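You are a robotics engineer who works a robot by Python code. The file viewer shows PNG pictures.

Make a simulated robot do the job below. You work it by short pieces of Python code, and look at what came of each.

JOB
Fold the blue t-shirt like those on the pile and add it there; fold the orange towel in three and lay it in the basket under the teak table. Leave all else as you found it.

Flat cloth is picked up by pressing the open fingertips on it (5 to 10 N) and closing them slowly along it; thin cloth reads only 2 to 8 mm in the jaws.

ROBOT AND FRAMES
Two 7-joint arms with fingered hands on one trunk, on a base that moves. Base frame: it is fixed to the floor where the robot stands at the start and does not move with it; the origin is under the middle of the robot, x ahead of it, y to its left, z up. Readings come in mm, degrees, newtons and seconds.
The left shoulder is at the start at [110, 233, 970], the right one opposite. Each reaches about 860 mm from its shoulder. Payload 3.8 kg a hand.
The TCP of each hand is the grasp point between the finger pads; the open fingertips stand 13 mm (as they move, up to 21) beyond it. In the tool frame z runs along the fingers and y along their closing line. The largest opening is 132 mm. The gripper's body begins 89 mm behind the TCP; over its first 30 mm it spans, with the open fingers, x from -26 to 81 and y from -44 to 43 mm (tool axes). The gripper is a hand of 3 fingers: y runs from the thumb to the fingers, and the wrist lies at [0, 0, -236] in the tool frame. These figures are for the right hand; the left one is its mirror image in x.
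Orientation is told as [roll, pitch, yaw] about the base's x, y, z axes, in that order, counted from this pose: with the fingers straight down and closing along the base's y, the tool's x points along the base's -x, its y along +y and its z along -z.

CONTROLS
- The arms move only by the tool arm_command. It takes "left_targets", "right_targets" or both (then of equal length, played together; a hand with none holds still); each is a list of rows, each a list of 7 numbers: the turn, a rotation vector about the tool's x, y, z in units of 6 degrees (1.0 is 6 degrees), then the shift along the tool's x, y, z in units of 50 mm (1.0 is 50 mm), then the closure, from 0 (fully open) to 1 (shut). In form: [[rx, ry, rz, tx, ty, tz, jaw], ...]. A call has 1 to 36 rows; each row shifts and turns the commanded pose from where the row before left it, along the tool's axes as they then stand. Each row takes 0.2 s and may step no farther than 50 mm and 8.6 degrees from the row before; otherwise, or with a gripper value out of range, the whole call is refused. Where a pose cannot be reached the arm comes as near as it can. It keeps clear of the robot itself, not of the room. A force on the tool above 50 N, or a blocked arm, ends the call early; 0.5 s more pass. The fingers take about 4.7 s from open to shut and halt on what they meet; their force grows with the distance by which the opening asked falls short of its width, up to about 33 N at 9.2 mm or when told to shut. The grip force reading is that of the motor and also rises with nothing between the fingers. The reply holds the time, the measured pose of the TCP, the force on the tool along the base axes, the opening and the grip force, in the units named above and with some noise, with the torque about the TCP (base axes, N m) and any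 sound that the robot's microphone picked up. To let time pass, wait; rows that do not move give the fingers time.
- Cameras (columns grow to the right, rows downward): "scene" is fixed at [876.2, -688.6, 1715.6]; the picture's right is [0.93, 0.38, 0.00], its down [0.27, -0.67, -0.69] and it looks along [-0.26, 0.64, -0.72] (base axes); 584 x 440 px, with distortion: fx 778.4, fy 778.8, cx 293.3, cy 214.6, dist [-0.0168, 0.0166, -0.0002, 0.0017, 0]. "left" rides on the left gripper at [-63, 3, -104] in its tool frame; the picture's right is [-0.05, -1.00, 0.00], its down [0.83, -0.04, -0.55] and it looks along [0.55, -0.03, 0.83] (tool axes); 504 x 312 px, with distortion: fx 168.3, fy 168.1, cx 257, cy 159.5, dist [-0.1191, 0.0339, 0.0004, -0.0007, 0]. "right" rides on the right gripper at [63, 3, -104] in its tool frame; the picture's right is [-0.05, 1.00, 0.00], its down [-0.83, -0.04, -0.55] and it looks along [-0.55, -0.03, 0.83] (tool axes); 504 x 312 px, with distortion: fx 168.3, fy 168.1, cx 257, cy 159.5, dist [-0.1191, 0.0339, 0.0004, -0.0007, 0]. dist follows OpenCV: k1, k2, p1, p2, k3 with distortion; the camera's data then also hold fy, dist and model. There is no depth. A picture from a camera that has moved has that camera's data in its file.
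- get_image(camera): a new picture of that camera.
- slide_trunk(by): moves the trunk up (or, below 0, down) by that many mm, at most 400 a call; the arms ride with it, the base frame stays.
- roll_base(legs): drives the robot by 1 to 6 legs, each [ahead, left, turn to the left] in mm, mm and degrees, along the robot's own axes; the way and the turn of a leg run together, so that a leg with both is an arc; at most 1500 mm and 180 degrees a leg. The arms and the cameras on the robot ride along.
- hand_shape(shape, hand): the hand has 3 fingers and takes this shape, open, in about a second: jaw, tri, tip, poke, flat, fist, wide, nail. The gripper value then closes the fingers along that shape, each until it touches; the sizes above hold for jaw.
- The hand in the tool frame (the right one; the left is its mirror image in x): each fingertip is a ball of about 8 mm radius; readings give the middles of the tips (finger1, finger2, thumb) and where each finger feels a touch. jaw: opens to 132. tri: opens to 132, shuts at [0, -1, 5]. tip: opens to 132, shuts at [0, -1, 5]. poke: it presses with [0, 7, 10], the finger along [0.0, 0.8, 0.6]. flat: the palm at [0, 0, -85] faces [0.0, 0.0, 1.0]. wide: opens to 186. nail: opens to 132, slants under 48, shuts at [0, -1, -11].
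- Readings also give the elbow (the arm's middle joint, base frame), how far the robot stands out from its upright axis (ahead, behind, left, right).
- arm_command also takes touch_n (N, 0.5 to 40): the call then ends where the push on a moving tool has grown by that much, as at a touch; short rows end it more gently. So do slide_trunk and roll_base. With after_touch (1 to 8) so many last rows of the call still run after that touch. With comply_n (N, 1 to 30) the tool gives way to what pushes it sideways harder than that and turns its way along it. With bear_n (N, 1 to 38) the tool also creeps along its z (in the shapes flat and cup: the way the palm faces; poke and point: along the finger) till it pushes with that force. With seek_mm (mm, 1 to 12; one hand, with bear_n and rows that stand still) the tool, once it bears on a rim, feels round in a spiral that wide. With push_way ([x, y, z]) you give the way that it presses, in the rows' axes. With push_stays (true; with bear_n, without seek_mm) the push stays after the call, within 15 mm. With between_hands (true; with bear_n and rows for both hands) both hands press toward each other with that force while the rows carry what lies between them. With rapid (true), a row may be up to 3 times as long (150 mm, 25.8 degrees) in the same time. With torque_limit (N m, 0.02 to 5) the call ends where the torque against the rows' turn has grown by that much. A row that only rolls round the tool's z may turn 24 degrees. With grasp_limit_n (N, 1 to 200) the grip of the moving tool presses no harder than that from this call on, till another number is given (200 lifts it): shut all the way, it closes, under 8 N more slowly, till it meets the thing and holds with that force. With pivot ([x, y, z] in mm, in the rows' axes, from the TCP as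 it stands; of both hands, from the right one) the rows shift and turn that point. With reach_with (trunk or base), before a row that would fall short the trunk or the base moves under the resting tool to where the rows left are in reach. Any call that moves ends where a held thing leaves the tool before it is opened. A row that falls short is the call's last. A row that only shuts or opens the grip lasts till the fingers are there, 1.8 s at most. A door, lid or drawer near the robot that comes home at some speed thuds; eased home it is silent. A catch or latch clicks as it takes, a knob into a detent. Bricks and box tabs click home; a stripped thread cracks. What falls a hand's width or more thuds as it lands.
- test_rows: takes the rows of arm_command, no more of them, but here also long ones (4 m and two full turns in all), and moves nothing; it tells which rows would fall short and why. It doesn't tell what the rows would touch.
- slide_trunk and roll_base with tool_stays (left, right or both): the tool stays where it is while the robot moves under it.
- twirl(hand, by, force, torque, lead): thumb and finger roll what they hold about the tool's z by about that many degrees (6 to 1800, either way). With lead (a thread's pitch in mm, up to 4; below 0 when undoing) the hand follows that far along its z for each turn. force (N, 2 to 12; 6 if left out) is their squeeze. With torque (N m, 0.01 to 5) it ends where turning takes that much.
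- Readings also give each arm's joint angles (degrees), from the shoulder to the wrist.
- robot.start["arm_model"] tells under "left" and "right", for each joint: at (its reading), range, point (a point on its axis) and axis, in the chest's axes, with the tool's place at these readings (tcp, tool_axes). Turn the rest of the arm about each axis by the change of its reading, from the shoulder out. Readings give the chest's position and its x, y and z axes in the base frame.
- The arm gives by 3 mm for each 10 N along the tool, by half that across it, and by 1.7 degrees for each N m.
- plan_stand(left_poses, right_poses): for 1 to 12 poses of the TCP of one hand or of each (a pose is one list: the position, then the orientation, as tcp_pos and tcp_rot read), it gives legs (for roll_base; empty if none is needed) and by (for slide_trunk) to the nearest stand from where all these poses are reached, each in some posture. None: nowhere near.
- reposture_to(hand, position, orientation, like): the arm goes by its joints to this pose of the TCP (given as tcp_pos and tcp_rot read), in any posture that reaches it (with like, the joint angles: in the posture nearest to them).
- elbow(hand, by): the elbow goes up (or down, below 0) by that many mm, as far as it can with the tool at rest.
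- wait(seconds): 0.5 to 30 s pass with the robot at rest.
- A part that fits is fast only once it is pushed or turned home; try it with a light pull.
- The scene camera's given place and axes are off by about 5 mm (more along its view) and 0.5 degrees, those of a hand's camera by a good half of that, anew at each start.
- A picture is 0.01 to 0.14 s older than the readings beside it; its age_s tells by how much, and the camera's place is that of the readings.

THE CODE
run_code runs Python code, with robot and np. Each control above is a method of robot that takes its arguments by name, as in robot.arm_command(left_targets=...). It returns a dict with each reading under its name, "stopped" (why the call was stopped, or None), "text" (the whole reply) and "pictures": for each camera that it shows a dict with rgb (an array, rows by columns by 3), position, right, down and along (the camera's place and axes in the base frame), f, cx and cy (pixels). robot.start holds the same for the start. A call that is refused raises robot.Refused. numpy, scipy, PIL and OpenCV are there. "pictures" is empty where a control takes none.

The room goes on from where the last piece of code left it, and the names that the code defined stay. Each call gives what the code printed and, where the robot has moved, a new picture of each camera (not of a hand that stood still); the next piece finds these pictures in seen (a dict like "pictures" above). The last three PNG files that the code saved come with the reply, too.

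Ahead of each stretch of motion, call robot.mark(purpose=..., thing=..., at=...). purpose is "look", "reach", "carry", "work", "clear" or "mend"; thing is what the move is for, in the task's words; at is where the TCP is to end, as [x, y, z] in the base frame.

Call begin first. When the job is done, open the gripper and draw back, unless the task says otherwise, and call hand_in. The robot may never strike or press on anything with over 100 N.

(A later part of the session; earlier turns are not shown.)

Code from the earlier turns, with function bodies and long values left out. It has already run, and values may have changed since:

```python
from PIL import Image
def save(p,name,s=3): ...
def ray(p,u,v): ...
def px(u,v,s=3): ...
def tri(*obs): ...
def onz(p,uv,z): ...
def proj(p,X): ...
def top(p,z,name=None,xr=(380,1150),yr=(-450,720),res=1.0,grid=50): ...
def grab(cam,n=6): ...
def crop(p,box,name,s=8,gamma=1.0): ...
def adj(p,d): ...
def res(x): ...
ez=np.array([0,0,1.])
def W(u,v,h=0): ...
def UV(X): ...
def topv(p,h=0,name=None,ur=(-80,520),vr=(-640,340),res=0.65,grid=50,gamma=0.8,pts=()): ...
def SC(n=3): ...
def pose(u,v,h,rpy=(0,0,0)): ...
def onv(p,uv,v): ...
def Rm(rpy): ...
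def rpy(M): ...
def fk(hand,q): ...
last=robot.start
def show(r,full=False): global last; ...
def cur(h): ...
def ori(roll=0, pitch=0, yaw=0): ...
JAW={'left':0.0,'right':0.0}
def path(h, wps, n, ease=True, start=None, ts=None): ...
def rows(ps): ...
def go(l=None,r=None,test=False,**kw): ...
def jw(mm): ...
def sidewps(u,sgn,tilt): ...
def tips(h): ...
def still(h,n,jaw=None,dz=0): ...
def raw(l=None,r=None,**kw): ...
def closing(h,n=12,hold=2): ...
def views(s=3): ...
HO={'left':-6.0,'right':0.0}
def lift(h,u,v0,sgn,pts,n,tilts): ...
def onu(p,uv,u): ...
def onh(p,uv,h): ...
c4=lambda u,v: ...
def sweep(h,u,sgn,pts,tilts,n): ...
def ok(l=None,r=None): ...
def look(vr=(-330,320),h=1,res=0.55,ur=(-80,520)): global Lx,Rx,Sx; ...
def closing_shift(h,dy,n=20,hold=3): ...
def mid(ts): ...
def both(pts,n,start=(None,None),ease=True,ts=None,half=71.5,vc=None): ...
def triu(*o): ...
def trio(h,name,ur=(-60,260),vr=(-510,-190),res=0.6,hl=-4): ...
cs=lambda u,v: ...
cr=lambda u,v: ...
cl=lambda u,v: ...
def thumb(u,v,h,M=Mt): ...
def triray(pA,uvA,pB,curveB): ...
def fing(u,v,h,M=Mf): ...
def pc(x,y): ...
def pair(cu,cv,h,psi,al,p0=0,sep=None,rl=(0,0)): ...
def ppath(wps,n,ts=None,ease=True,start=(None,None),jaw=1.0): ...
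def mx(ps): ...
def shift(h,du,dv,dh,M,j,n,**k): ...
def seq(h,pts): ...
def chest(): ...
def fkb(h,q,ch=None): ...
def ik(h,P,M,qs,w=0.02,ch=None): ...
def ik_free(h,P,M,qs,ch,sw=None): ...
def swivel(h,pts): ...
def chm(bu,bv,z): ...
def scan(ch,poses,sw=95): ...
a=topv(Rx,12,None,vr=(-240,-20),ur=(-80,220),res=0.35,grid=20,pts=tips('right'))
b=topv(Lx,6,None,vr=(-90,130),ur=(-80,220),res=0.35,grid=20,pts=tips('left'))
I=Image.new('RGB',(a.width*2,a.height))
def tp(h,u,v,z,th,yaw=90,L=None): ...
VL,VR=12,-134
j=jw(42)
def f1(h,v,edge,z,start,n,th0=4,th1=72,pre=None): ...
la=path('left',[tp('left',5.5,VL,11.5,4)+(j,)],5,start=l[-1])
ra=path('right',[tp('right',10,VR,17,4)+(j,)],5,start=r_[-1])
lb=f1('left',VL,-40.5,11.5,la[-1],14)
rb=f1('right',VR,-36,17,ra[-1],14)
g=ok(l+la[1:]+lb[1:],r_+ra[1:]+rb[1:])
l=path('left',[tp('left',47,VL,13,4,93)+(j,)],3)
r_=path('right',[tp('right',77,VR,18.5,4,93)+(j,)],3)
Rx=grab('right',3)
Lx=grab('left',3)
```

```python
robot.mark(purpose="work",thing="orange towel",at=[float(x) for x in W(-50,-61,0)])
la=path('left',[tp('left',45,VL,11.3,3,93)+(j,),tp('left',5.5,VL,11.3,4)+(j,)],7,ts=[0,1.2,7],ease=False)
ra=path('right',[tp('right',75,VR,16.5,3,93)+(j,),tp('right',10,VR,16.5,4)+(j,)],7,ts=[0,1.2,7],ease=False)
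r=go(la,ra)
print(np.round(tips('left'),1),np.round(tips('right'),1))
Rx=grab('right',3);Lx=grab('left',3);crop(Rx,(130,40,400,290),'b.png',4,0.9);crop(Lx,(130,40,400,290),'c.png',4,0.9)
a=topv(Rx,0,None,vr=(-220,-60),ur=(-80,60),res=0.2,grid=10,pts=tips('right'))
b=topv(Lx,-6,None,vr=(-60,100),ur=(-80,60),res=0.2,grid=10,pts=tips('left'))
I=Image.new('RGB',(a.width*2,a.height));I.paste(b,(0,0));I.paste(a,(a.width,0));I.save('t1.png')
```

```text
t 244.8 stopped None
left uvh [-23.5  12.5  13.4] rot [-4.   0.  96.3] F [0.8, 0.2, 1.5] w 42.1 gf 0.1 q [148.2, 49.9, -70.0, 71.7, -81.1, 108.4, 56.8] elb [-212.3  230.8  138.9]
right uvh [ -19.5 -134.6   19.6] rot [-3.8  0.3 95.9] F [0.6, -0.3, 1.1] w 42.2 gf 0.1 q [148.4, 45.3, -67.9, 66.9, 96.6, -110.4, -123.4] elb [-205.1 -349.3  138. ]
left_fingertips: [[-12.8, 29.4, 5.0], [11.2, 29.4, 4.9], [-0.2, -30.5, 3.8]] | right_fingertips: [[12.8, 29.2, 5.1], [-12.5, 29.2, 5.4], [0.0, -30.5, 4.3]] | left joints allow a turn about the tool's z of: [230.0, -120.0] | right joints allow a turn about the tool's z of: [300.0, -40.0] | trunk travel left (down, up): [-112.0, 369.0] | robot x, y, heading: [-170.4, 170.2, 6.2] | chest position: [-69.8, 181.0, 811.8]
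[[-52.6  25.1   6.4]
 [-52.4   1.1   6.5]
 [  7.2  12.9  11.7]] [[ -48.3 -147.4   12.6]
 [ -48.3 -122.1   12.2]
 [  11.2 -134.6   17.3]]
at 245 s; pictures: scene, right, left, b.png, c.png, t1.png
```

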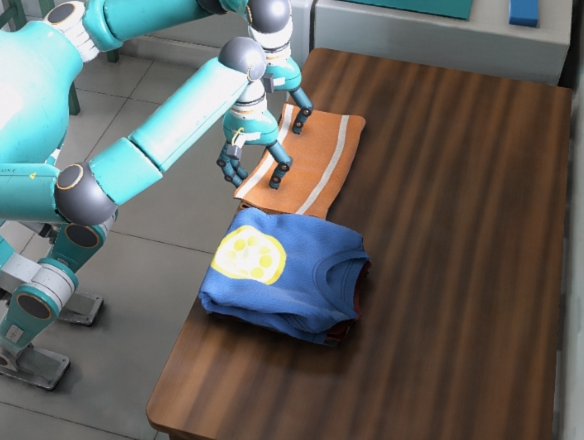

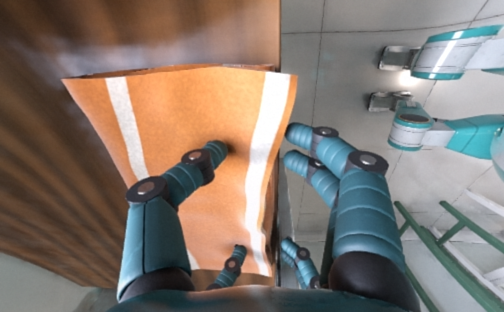

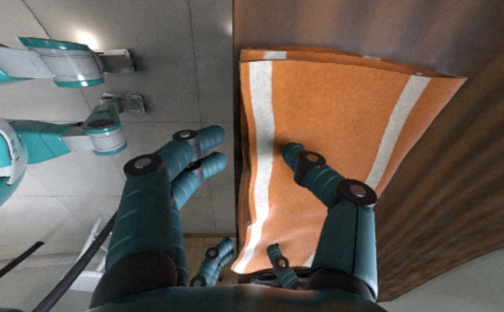

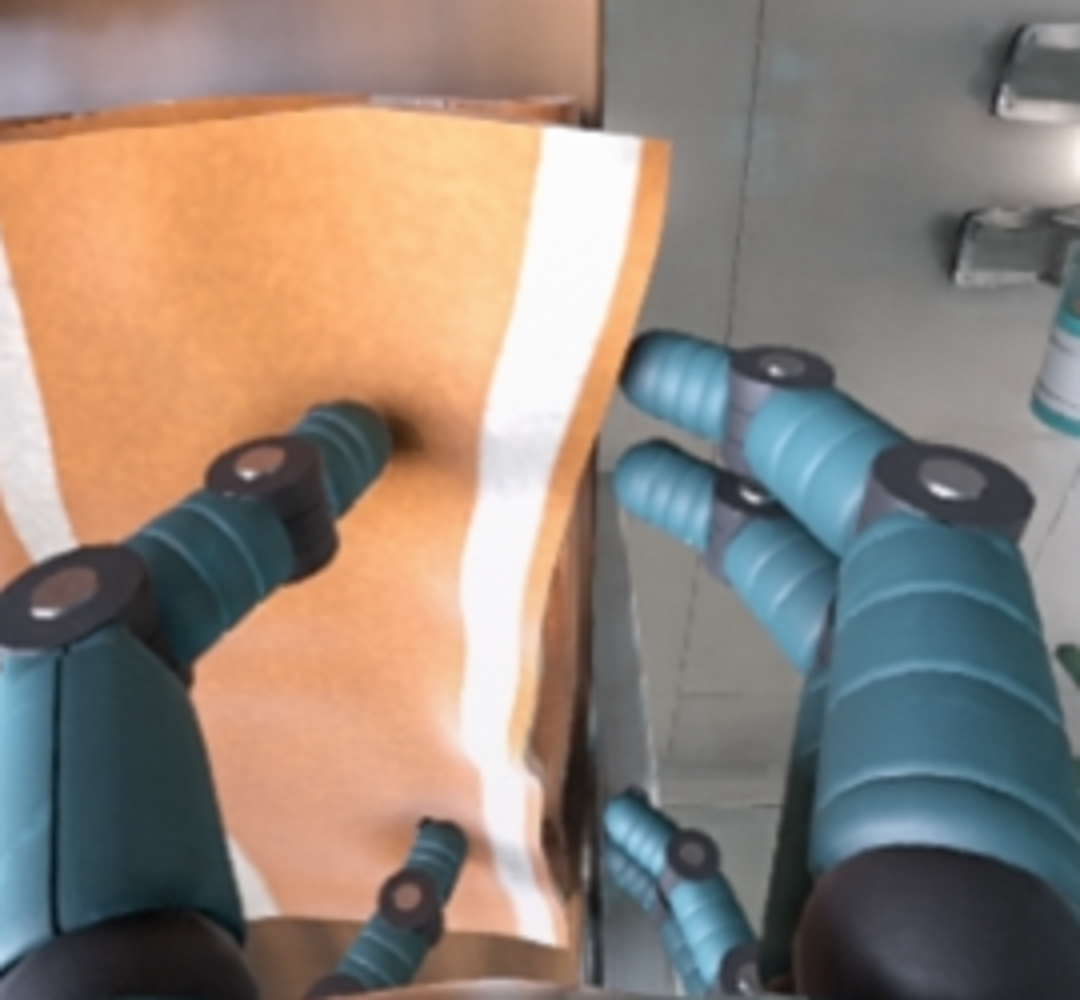

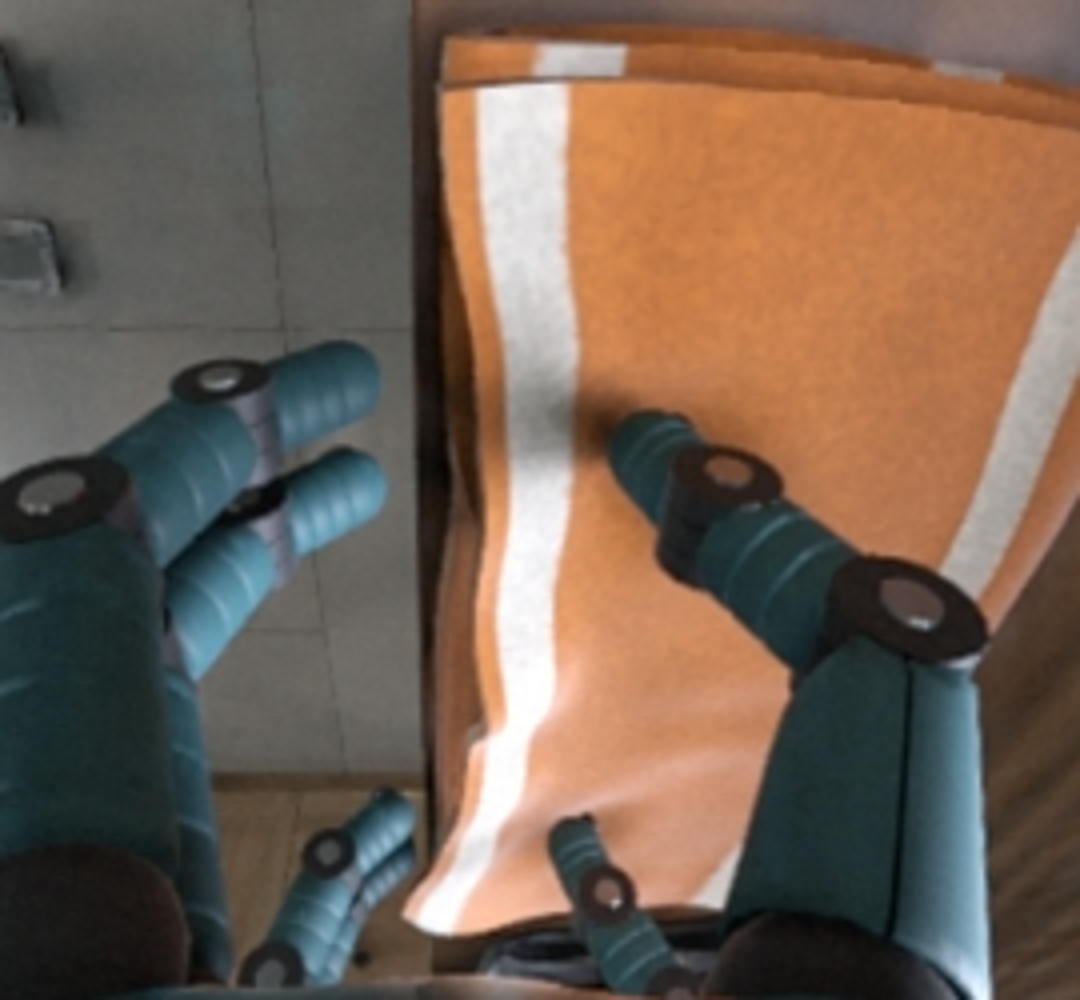

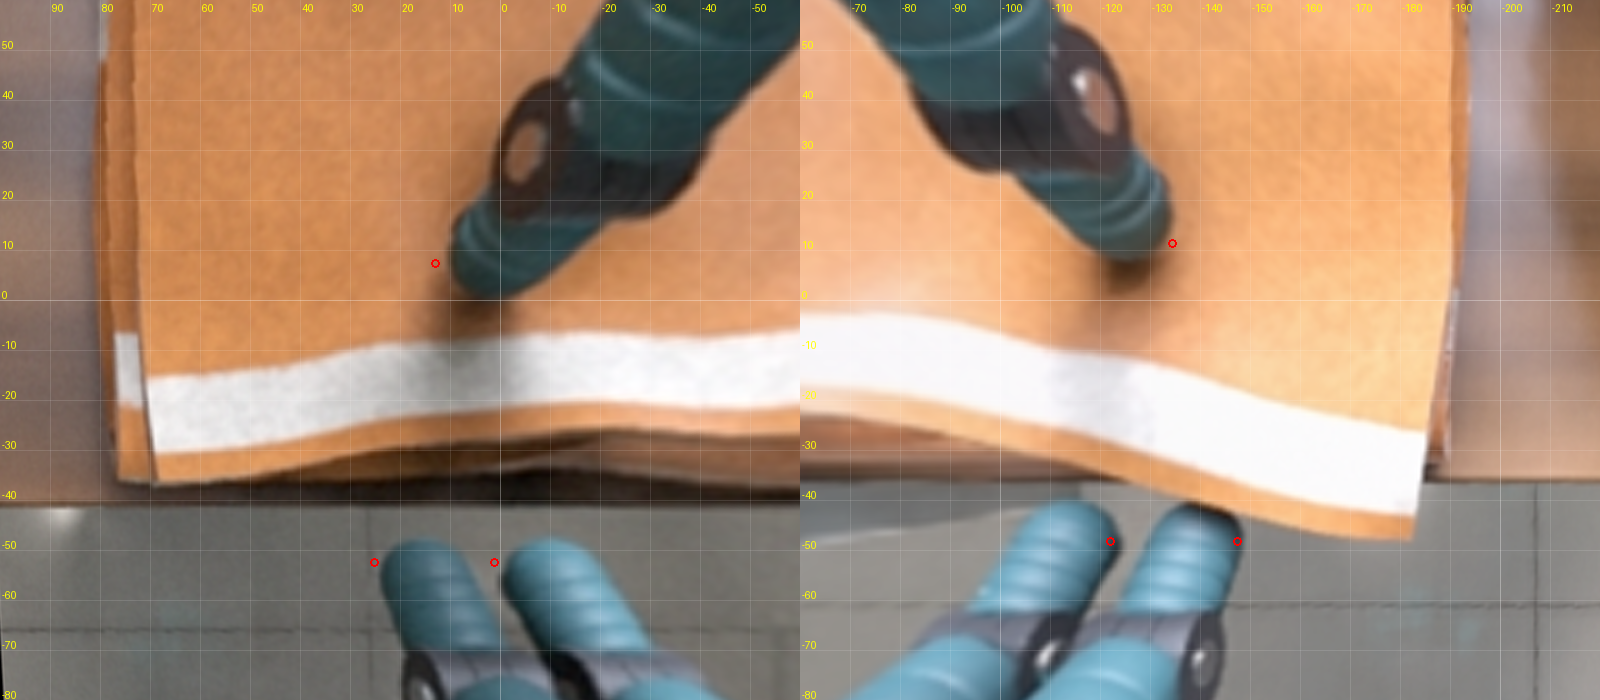

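```python
def here(h): return cur(h)+(JAW[h],)
lb=f1('left',VL,-41,10.6,here('left'),8,4,42);rb=f1('right',VR,-36,16,here('right'),8,4,42)
if ok(lb,rb): r=go(lb,rb)
print(np.round(tips('left'),1),np.round(tips('right'),1))
Rx=grab('right',3);Lx=grab('left',3);crop(Rx,(130,40,400,290),'b.png',4,0.9);crop(Lx,(130,40,400,290),'c.png',4,0.9)
```

```text
t 246.9 stopped None
left uvh [-35.2  10.9  -6.3] rot [-41.8   0.2  95.7] F [-0.1, -0.1, 1.6] w 42.4 gf 0.1 q [143.7, 63.6, -72.2, 116.9, -111.3, 92.5, 83.3] elb [-235.9  304.4  125.9]
right uvh [ -30.3 -133.7   -1.2] rot [-42.2  -0.1  95.9] F [0.0, 0.1, 2.9] w 42.2 gf 0.0 q [143.5, 59.0, -70.9, 113.8, 67.3, -95.0, -96.0] elb [-222.4 -426.8  123.9]
left_fingertips: [[-12.8, 29.4, 5.0], [11.2, 29.4, 4.9], [-0.2, -30.5, 3.8]] | right_fingertips: [[12.8, 29.2, 5.1], [-12.5, 29.2, 5.4], [0.5, -31.3, 4.3]] | left joints allow a turn about the tool's z of: [260.0, -90.0] | right joints allow a turn about the tool's z of: [280.0, -80.0] | trunk travel left (down, up): [-112.0, 369.0] | robot x, y, heading: [-170.5, 170.1, 6.2] | chest position: [-70.9, 180.9, 815.1]
[[-53.7  23.7 -29.7]
 [-53.9  -0.3 -29.5]
 [ -9.9  11.1  11.2]] [[ -48.5 -146.4  -24.6]
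 [ -48.3 -121.1  -24.8]
 [  -4.2 -134.2   16.6]]
at 247 s; pictures: scene, right, left, b.png, c.png
```

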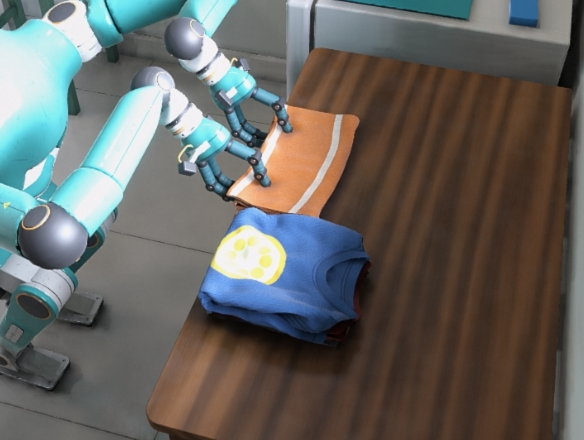

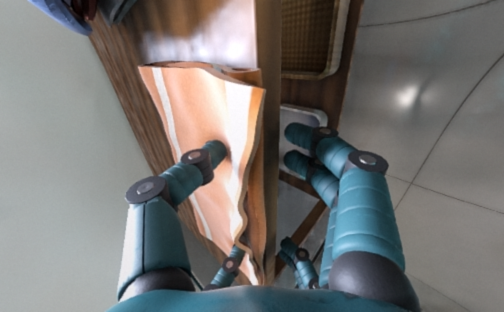

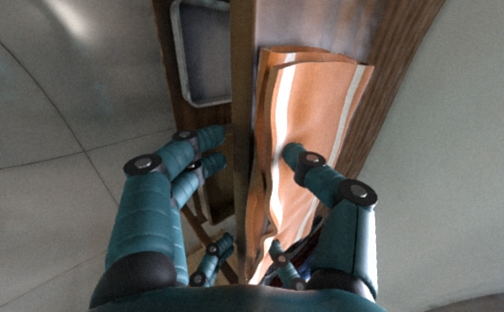

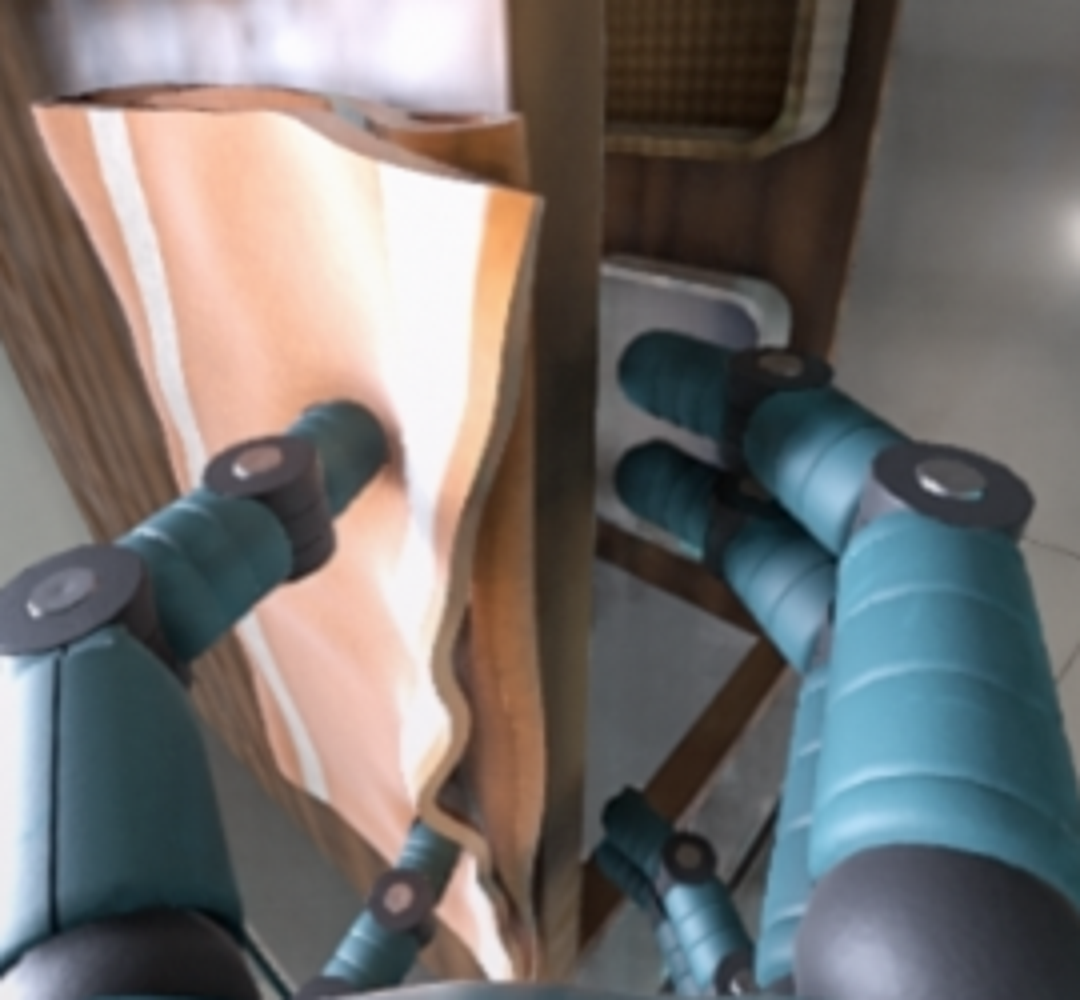

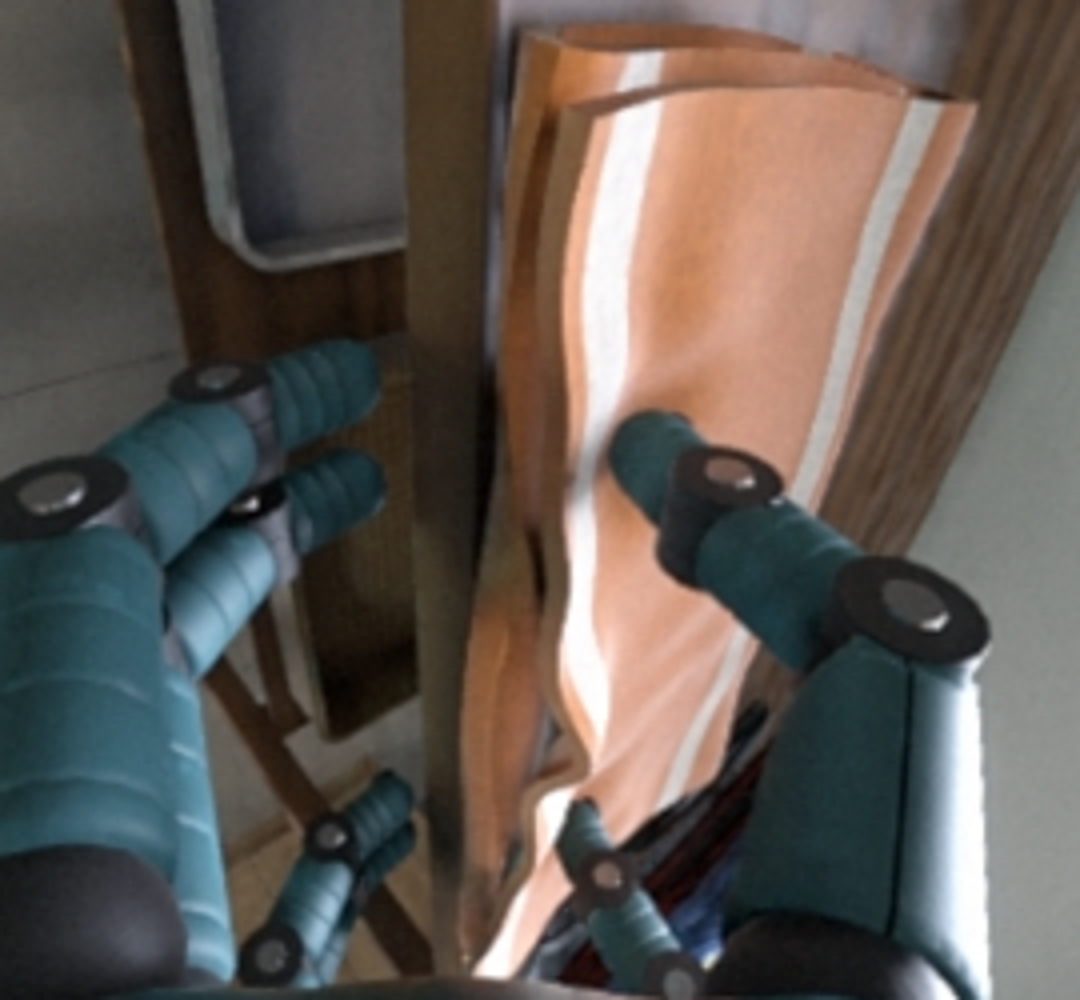

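```python
def p4(x,y): return (130+(x+0.5)/4-0.5,40+(y+0.5)/4-0.5)
for nm,q,h_ in (('table top edge',(505,50),0),('fold1 low',(535,500),2),('fold1 low',(545,750),2),('fold1 end',(522,118),8),('top end',(490,450),22),('top end',(490,450),28)):
    print('R',nm,np.round(onh(Rx,p4(*q),h_),1))
print('R table low edge',np.round(onu(Rx,p4(603,50),-36)))
for nm,q,h_ in (('table top edge',(497,20),-6),('fold1 low',(503,350),-3),('fold1 low',(470,620),-3),('fold1 end',(522,35),2),('top end',(555,420),10),('top end',(555,420),16)):
    print('L',nm,np.round(onh(Lx,p4(*q),h_),1))
print('L table low edge',np.round(onu(Lx,p4(405,50),-41)))
print(UV(np.array(Rx['position'])),UV(np.array(Lx['position'])))
RB1,LB1=Rx,Lx
```

```text
R table top edge [ -34.8 -196.2    0. ]
R fold1 low [ -38.4 -126.9    2. ]
R fold1 low [-38.7 -52.4   2. ]
R fold1 end [ -44.3 -188.7    8. ]
R top end [ -48.8 -150.9   22. ]
R top end [ -55.  -156.1   28. ]
R table low edge [ -36. -196.  -20.]
L table top edge [-41.1  76.8  -6. ]
L fold1 low [-40.   31.8  -3. ]
L fold1 low [-45.4 -24.3  -3. ]
L fold1 end [-44.  75.   2.]
L top end [-40.7  25.2  10. ]
L top end [-47.2  30.1  16. ]
L table low edge [-41.  73. -27.]
[-102.7 -196.    74. ] [-106.4   73.6   69.7]
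at 247 s; pictures: none, as the robot has not moved
```

```python
j=jw(55);LL=[0,-36.3,4.2]
def pose(h,edge,z,th,out=13,dz=0,Lc=72.3):
    v=VL if h=='left' else VR
    return tp(h,edge-out+Lc*np.cos(np.radians(th)),v,z+dz,th,L=LL)
P={}
for h,edge,z in (('left',-41,10.6),('right',-35.5,16)):
    p,M=cur(h)
    P[h]=path(h,[(p+12*ez,M,JAW[h]),pose(h,edge,z,34.5,dz=13)+(j,),pose(h,edge,z,34.5,dz=12)+(j,)],7,ts=[0,2,5,7],ease=False)
if ok(P['left'],P['right']): r=go(P['left'],P['right'])
print(np.round(tips('left'),1),np.round(tips('right'),1))
for h,edge,z in (('left',-41,10.6),('right',-35.5,16)):
    P[h]=[here(h),pose(h,edge,z,34.5,dz=5)+(j,),pose(h,edge,z,34.5)+(j,)]+[pose(h,edge,z,th)+(j,) for th in np.linspace(34.5,72,10)[1:]]
if ok(P['left'],P['right']): r=go(P['left'],P['right'])
print(np.round(tips('left'),1),np.round(tips('right'),1))
Rx=grab('right',3);Lx=grab('left',3);crop(Rx,(130,40,400,290),'b.png',4,0.9);crop(Lx,(130,40,400,290),'c.png',4,0.9)
RB2,LB2=Rx,Lx
```

```text
t 248.6 stopped None
left uvh [-27.   12.1   5.5] rot [-34.6  -0.1  95.7] F [-0.5, 0.2, -0.3] w 54.6 gf 0.1 q [145.0, 61.8, -70.5, 108.0, -103.4, 94.2, 76.2] elb [-232.8  295.1  131.8]
right uvh [ -21.  -134.2   10.5] rot [-34.2   0.   96.3] F [-0.3, -0.2, -0.1] w 54.7 gf 0.0 q [144.8, 57.2, -68.8, 103.9, 75.6, -96.2, -103.9] elb [-220.4 -416.1  130.1]
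left_fingertips: [[-12.6, 35.3, 4.5], [12.0, 35.1, 5.1], [0.3, -36.2, 4.5]] | right_fingertips: [[12.4, 35.1, 4.9], [-11.6, 35.3, 5.3], [0.1, -35.6, 3.6]] | left joints allow a turn about the tool's z of: [250.0, -100.0] | right joints allow a turn about the tool's z of: [280.0, -70.0] | trunk travel left (down, up): [-112.0, 369.0] | robot x, y, heading: [-170.5, 170.1, 6.2] | chest position: [-70.8, 180.8, 815.0]
[[-53.4  24.8 -18.2]
 [-53.    0.2 -18.7]
 [  5.4  11.6  22.4]] [[ -47.2 -146.7  -13.3]
 [ -47.3 -122.7  -13.7]
 [  10.5 -134.    27.5]]
t 251.3 stopped None
left uvh [-47.3  12.5 -22.1] rot [-71.8   0.1  96.1] F [-0.2, 0.0, 1.2] w 54.6 gf 0.1 q [137.9, 62.6, -84.1, 137.5, -152.8, 100.8, 102.9] elb [-226.7  305.5   92.1]
right uvh [ -41.2 -133.8  -16.3] rot [-72.2   0.   95.7] F [0.0, -0.3, 1.9] w 55.0 gf 0.0 q [138.9, 57.9, -83.7, 133.8, 28.0, -102.5, -77.2] elb [-213.9 -424.8   94. ]
left_fingertips: [[-12.6, 35.3, 4.5], [12.0, 35.1, 5.1], [0.3, -36.2, 4.5]] | right_fingertips: [[12.4, 35.1, 4.9], [-11.6, 35.3, 5.3], [0.7, -37.3, 3.8]] | left joints allow a turn about the tool's z of: [290.0, -90.0] | right joints allow a turn about the tool's z of: [360.0, -110.0] | trunk travel left (down, up): [-112.0, 369.0] | robot x, y, heading: [-170.5, 170.1, 6.2] | chest position: [-70.4, 180.9, 813.9]
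[[-54.   25.1 -57.1]
 [-53.3   0.5 -57. ]
 [-31.7  12.4  10.9]] [[ -47.4 -146.1  -51.2]
 [ -46.9 -122.1  -51.5]
 [ -26.2 -134.5   18.1]]
at 251 s; pictures: scene, right, left, b.png, c.png
```

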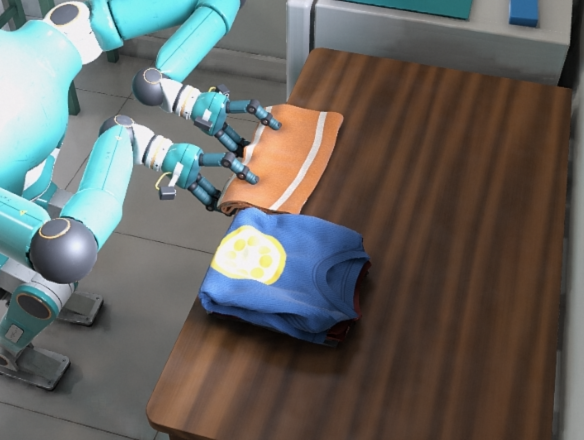

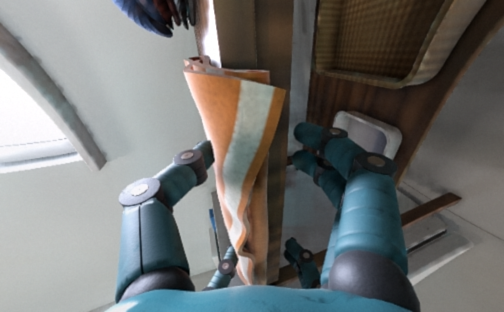

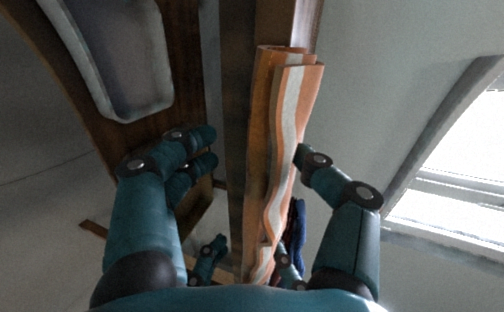

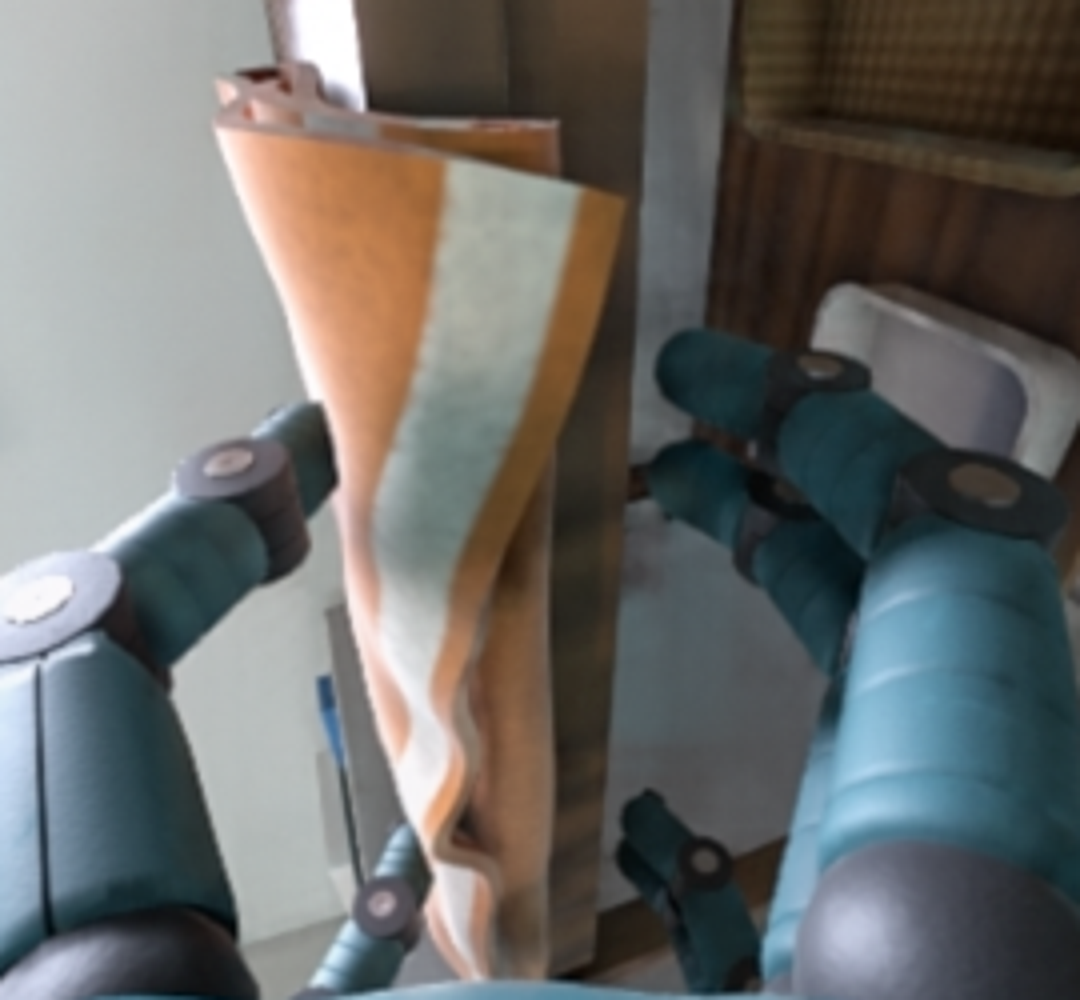

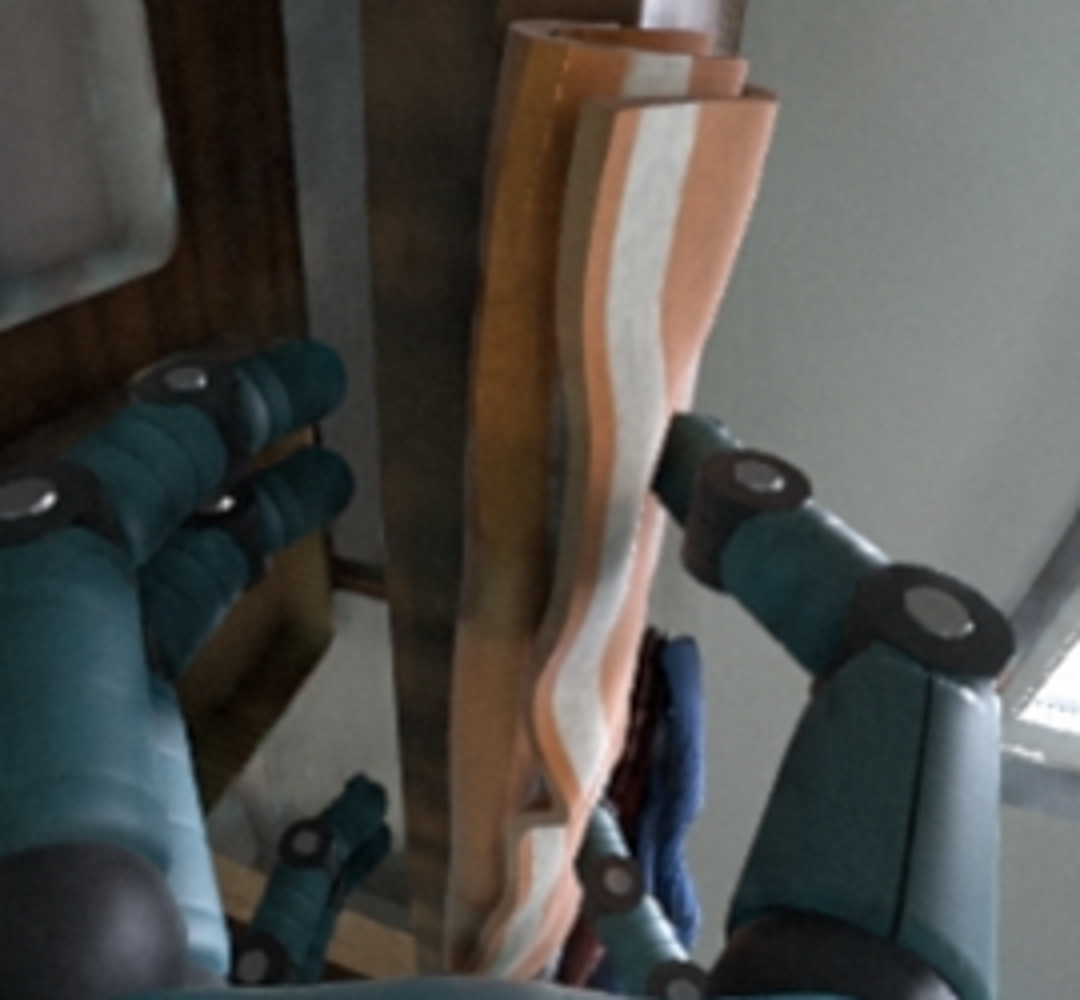

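```python
Sx=SC();crop(Sx,(180,80,360,240),'a.png',7,0.8)
print(UV(np.array(Rx['position'])),UV(np.array(Lx['position'])))
for u_ in (-60,-65,-70,-75): print('R fold1',np.round(onu(Rx,p4(558,122),u_)),np.round(onu(Rx,p4(552,500),u_)),'top',np.round(onu(Rx,p4(627,200),u_)),np.round(onu(Rx,p4(550,450),u_)),'L fold1',np.round(onu(Lx,p4(510,22),u_)),np.round(onu(Lx,p4(472,400),u_)),'top',np.round(onu(Lx,p4(555,350),u_)))
for u_ in (-20,-10,0,10,20): print('apron',np.round(onu(Rx,p4(646,100),u_)),np.round(onu(Lx,p4(363,100),u_)))
print('top low edge',np.round(onu(Rx,p4(506,50),-35.5)),np.round(onu(Lx,p4(497,10),-41)))
```

```text
[-141.4 -195.7   12.5] [-147.1   74.6    7.9]
R fold1 [ -60. -188.  -19.] [ -60. -134.  -17.] top [ -60. -178.  -29.] [ -60. -143.  -17.] L fold1 [-60.  78. -21.] [-60.  28. -24.] top [-60.  38. -12.]
R fold1 [ -65. -189.  -17.] [ -65. -138.  -16.] top [ -65. -179.  -26.] [ -65. -147.  -15.] L fold1 [-65.  78. -19.] [-65.  30. -22.] top [-65.  40. -11.]
R fold1 [ -70. -189.  -16.] [ -70. -142.  -14.] top [ -70. -180.  -24.] [ -70. -150.  -14.] L fold1 [-70.  78. -18.] [-70.  33. -20.] top [-70.  42. -10.]
R fold1 [ -75. -190.  -14.] [ -75. -146.  -12.] top [ -75. -182.  -21.] [ -75. -153.  -12.] L fold1 [-75.  78. -16.] [-75.  36. -19.] top [-75.  44.  -8.]
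apron [ -20. -187.  -52.] [-20.  66. -63.]
apron [ -10. -187.  -58.] [-10.  65. -69.]
apron [   0. -186.  -63.] [ -0.  64. -74.]
apron [  10. -185.  -68.] [ 10.  63. -80.]
apron [  20. -184.  -74.] [ 20.  63. -85.]
top low edge [ -36. -196.  -21.] [-41.  80. -29.]
at 251 s; pictures: a.png
```

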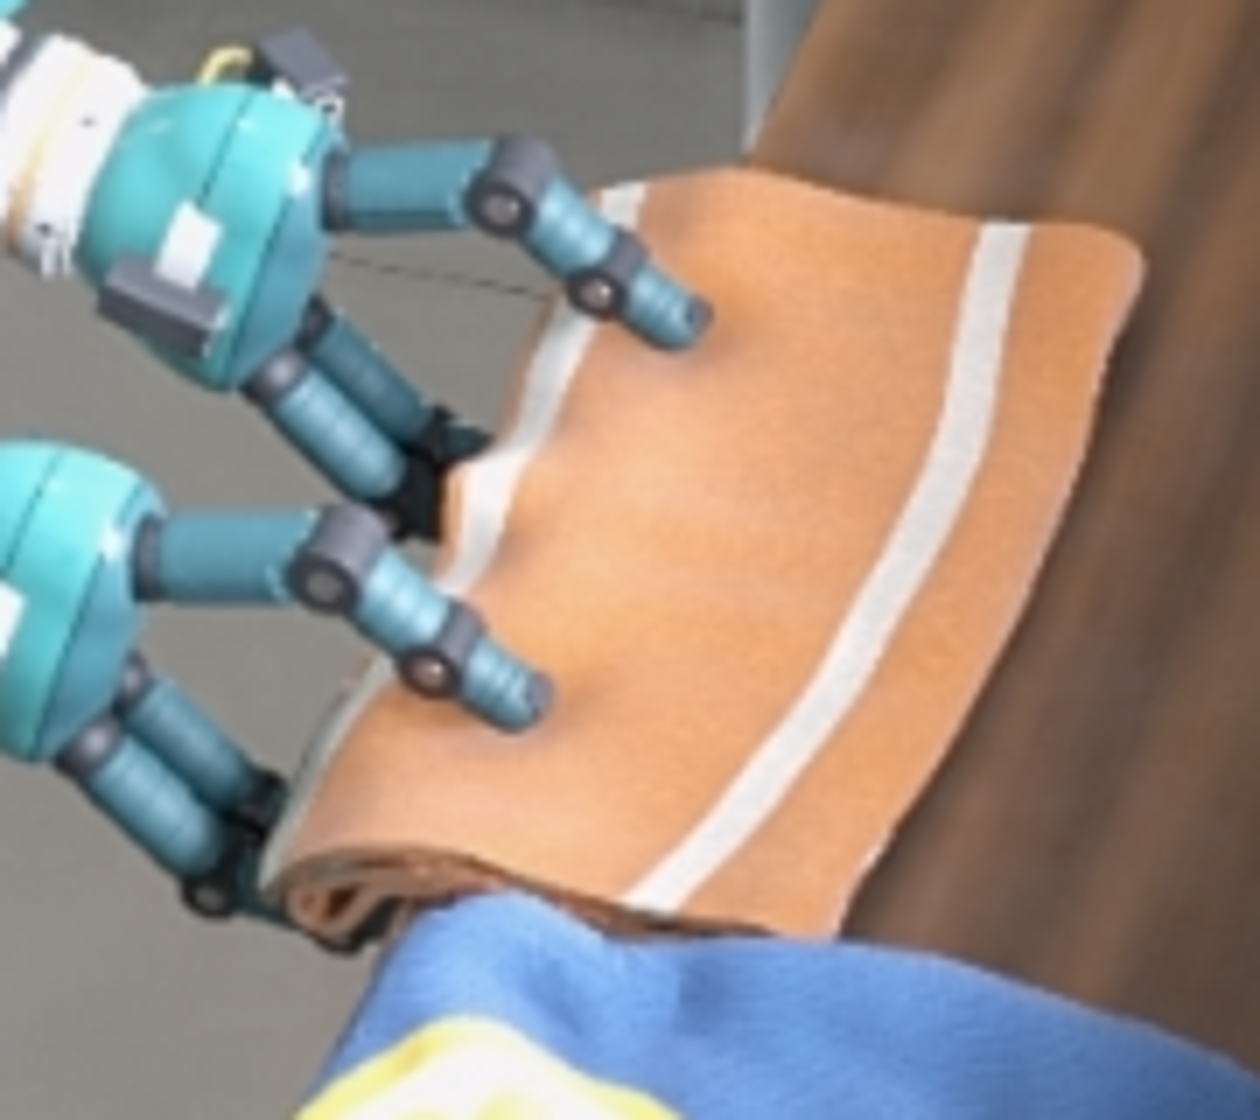

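```python
robot.mark(purpose="reach",thing="orange towel",at=[float(x) for x in W(-51,-61,4)])
M72=ori(yaw=90,pitch=-72)
for h,edge,v in (('left',-41,VL),('right',-35.5,VR)):
    z0=UV(cur(h)[0])[2]
    P[h]=path(h,[(W(edge-13.5,v,z0),M72,JAW[h]),(W(edge-14,v,7+HO[h]),M72,JAW[h])],7,ts=[0,2,7],ease=False)
if ok(P['left'],P['right']):
    r=go(P['left'],P['right'])
    print(np.round(tips('left'),1),np.round(tips('right'),1))
    Rx=grab('right',2);Lx=grab('left',2);crop(Rx,(130,40,400,290),'b.png',4,0.9);crop(Lx,(130,40,400,290),'c.png',4,0.9)
    Sx=SC();crop(Sx,(180,80,360,240),'a.png',6,0.8)
```

```text
t 253.3 stopped None
left uvh [-54.7  12.    0.4] rot [-72.2   0.   96.1] F [-0.8, -0.3, -0.4] w 54.2 gf 0.1 q [139.8, 62.9, -81.2, 138.4, -149.3, 102.5, 101.5] elb [-228.6  305.   102. ]
right uvh [ -49.2 -134.5    6.3] rot [-72.    0.   95.7] F [-0.8, -0.7, 0.1] w 55.0 gf 0.0 q [141.1, 58.5, -80.8, 134.7, 32.1, -104.0, -78.5] elb [-217.2 -425.4  106. ]
left_fingertips: [[-12.6, 35.3, 4.5], [12.0, 35.1, 5.1], [0.3, -36.2, 4.5]] | right_fingertips: [[12.4, 35.1, 4.9], [-11.6, 35.3, 5.3], [-0.4, -35.3, 4.0]] | left joints allow a turn about the tool's z of: [290.0, -100.0] | right joints allow a turn about the tool's z of: [280.0, -110.0] | trunk travel left (down, up): [-112.0, 369.0] | robot x, y, heading: [-170.5, 170.1, 6.2] | chest position: [-70.2, 180.9, 813.8]
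[[-61.2  24.6 -34.6]
 [-60.5  -0.  -34.6]
 [-39.3  11.8  33.5]] [[ -55.4 -146.9  -28.6]
 [ -55.  -122.9  -28.9]
 [ -34.4 -134.2   38.6]]
at 253 s; pictures: scene, right, left, b.png, c.png, a.png
```

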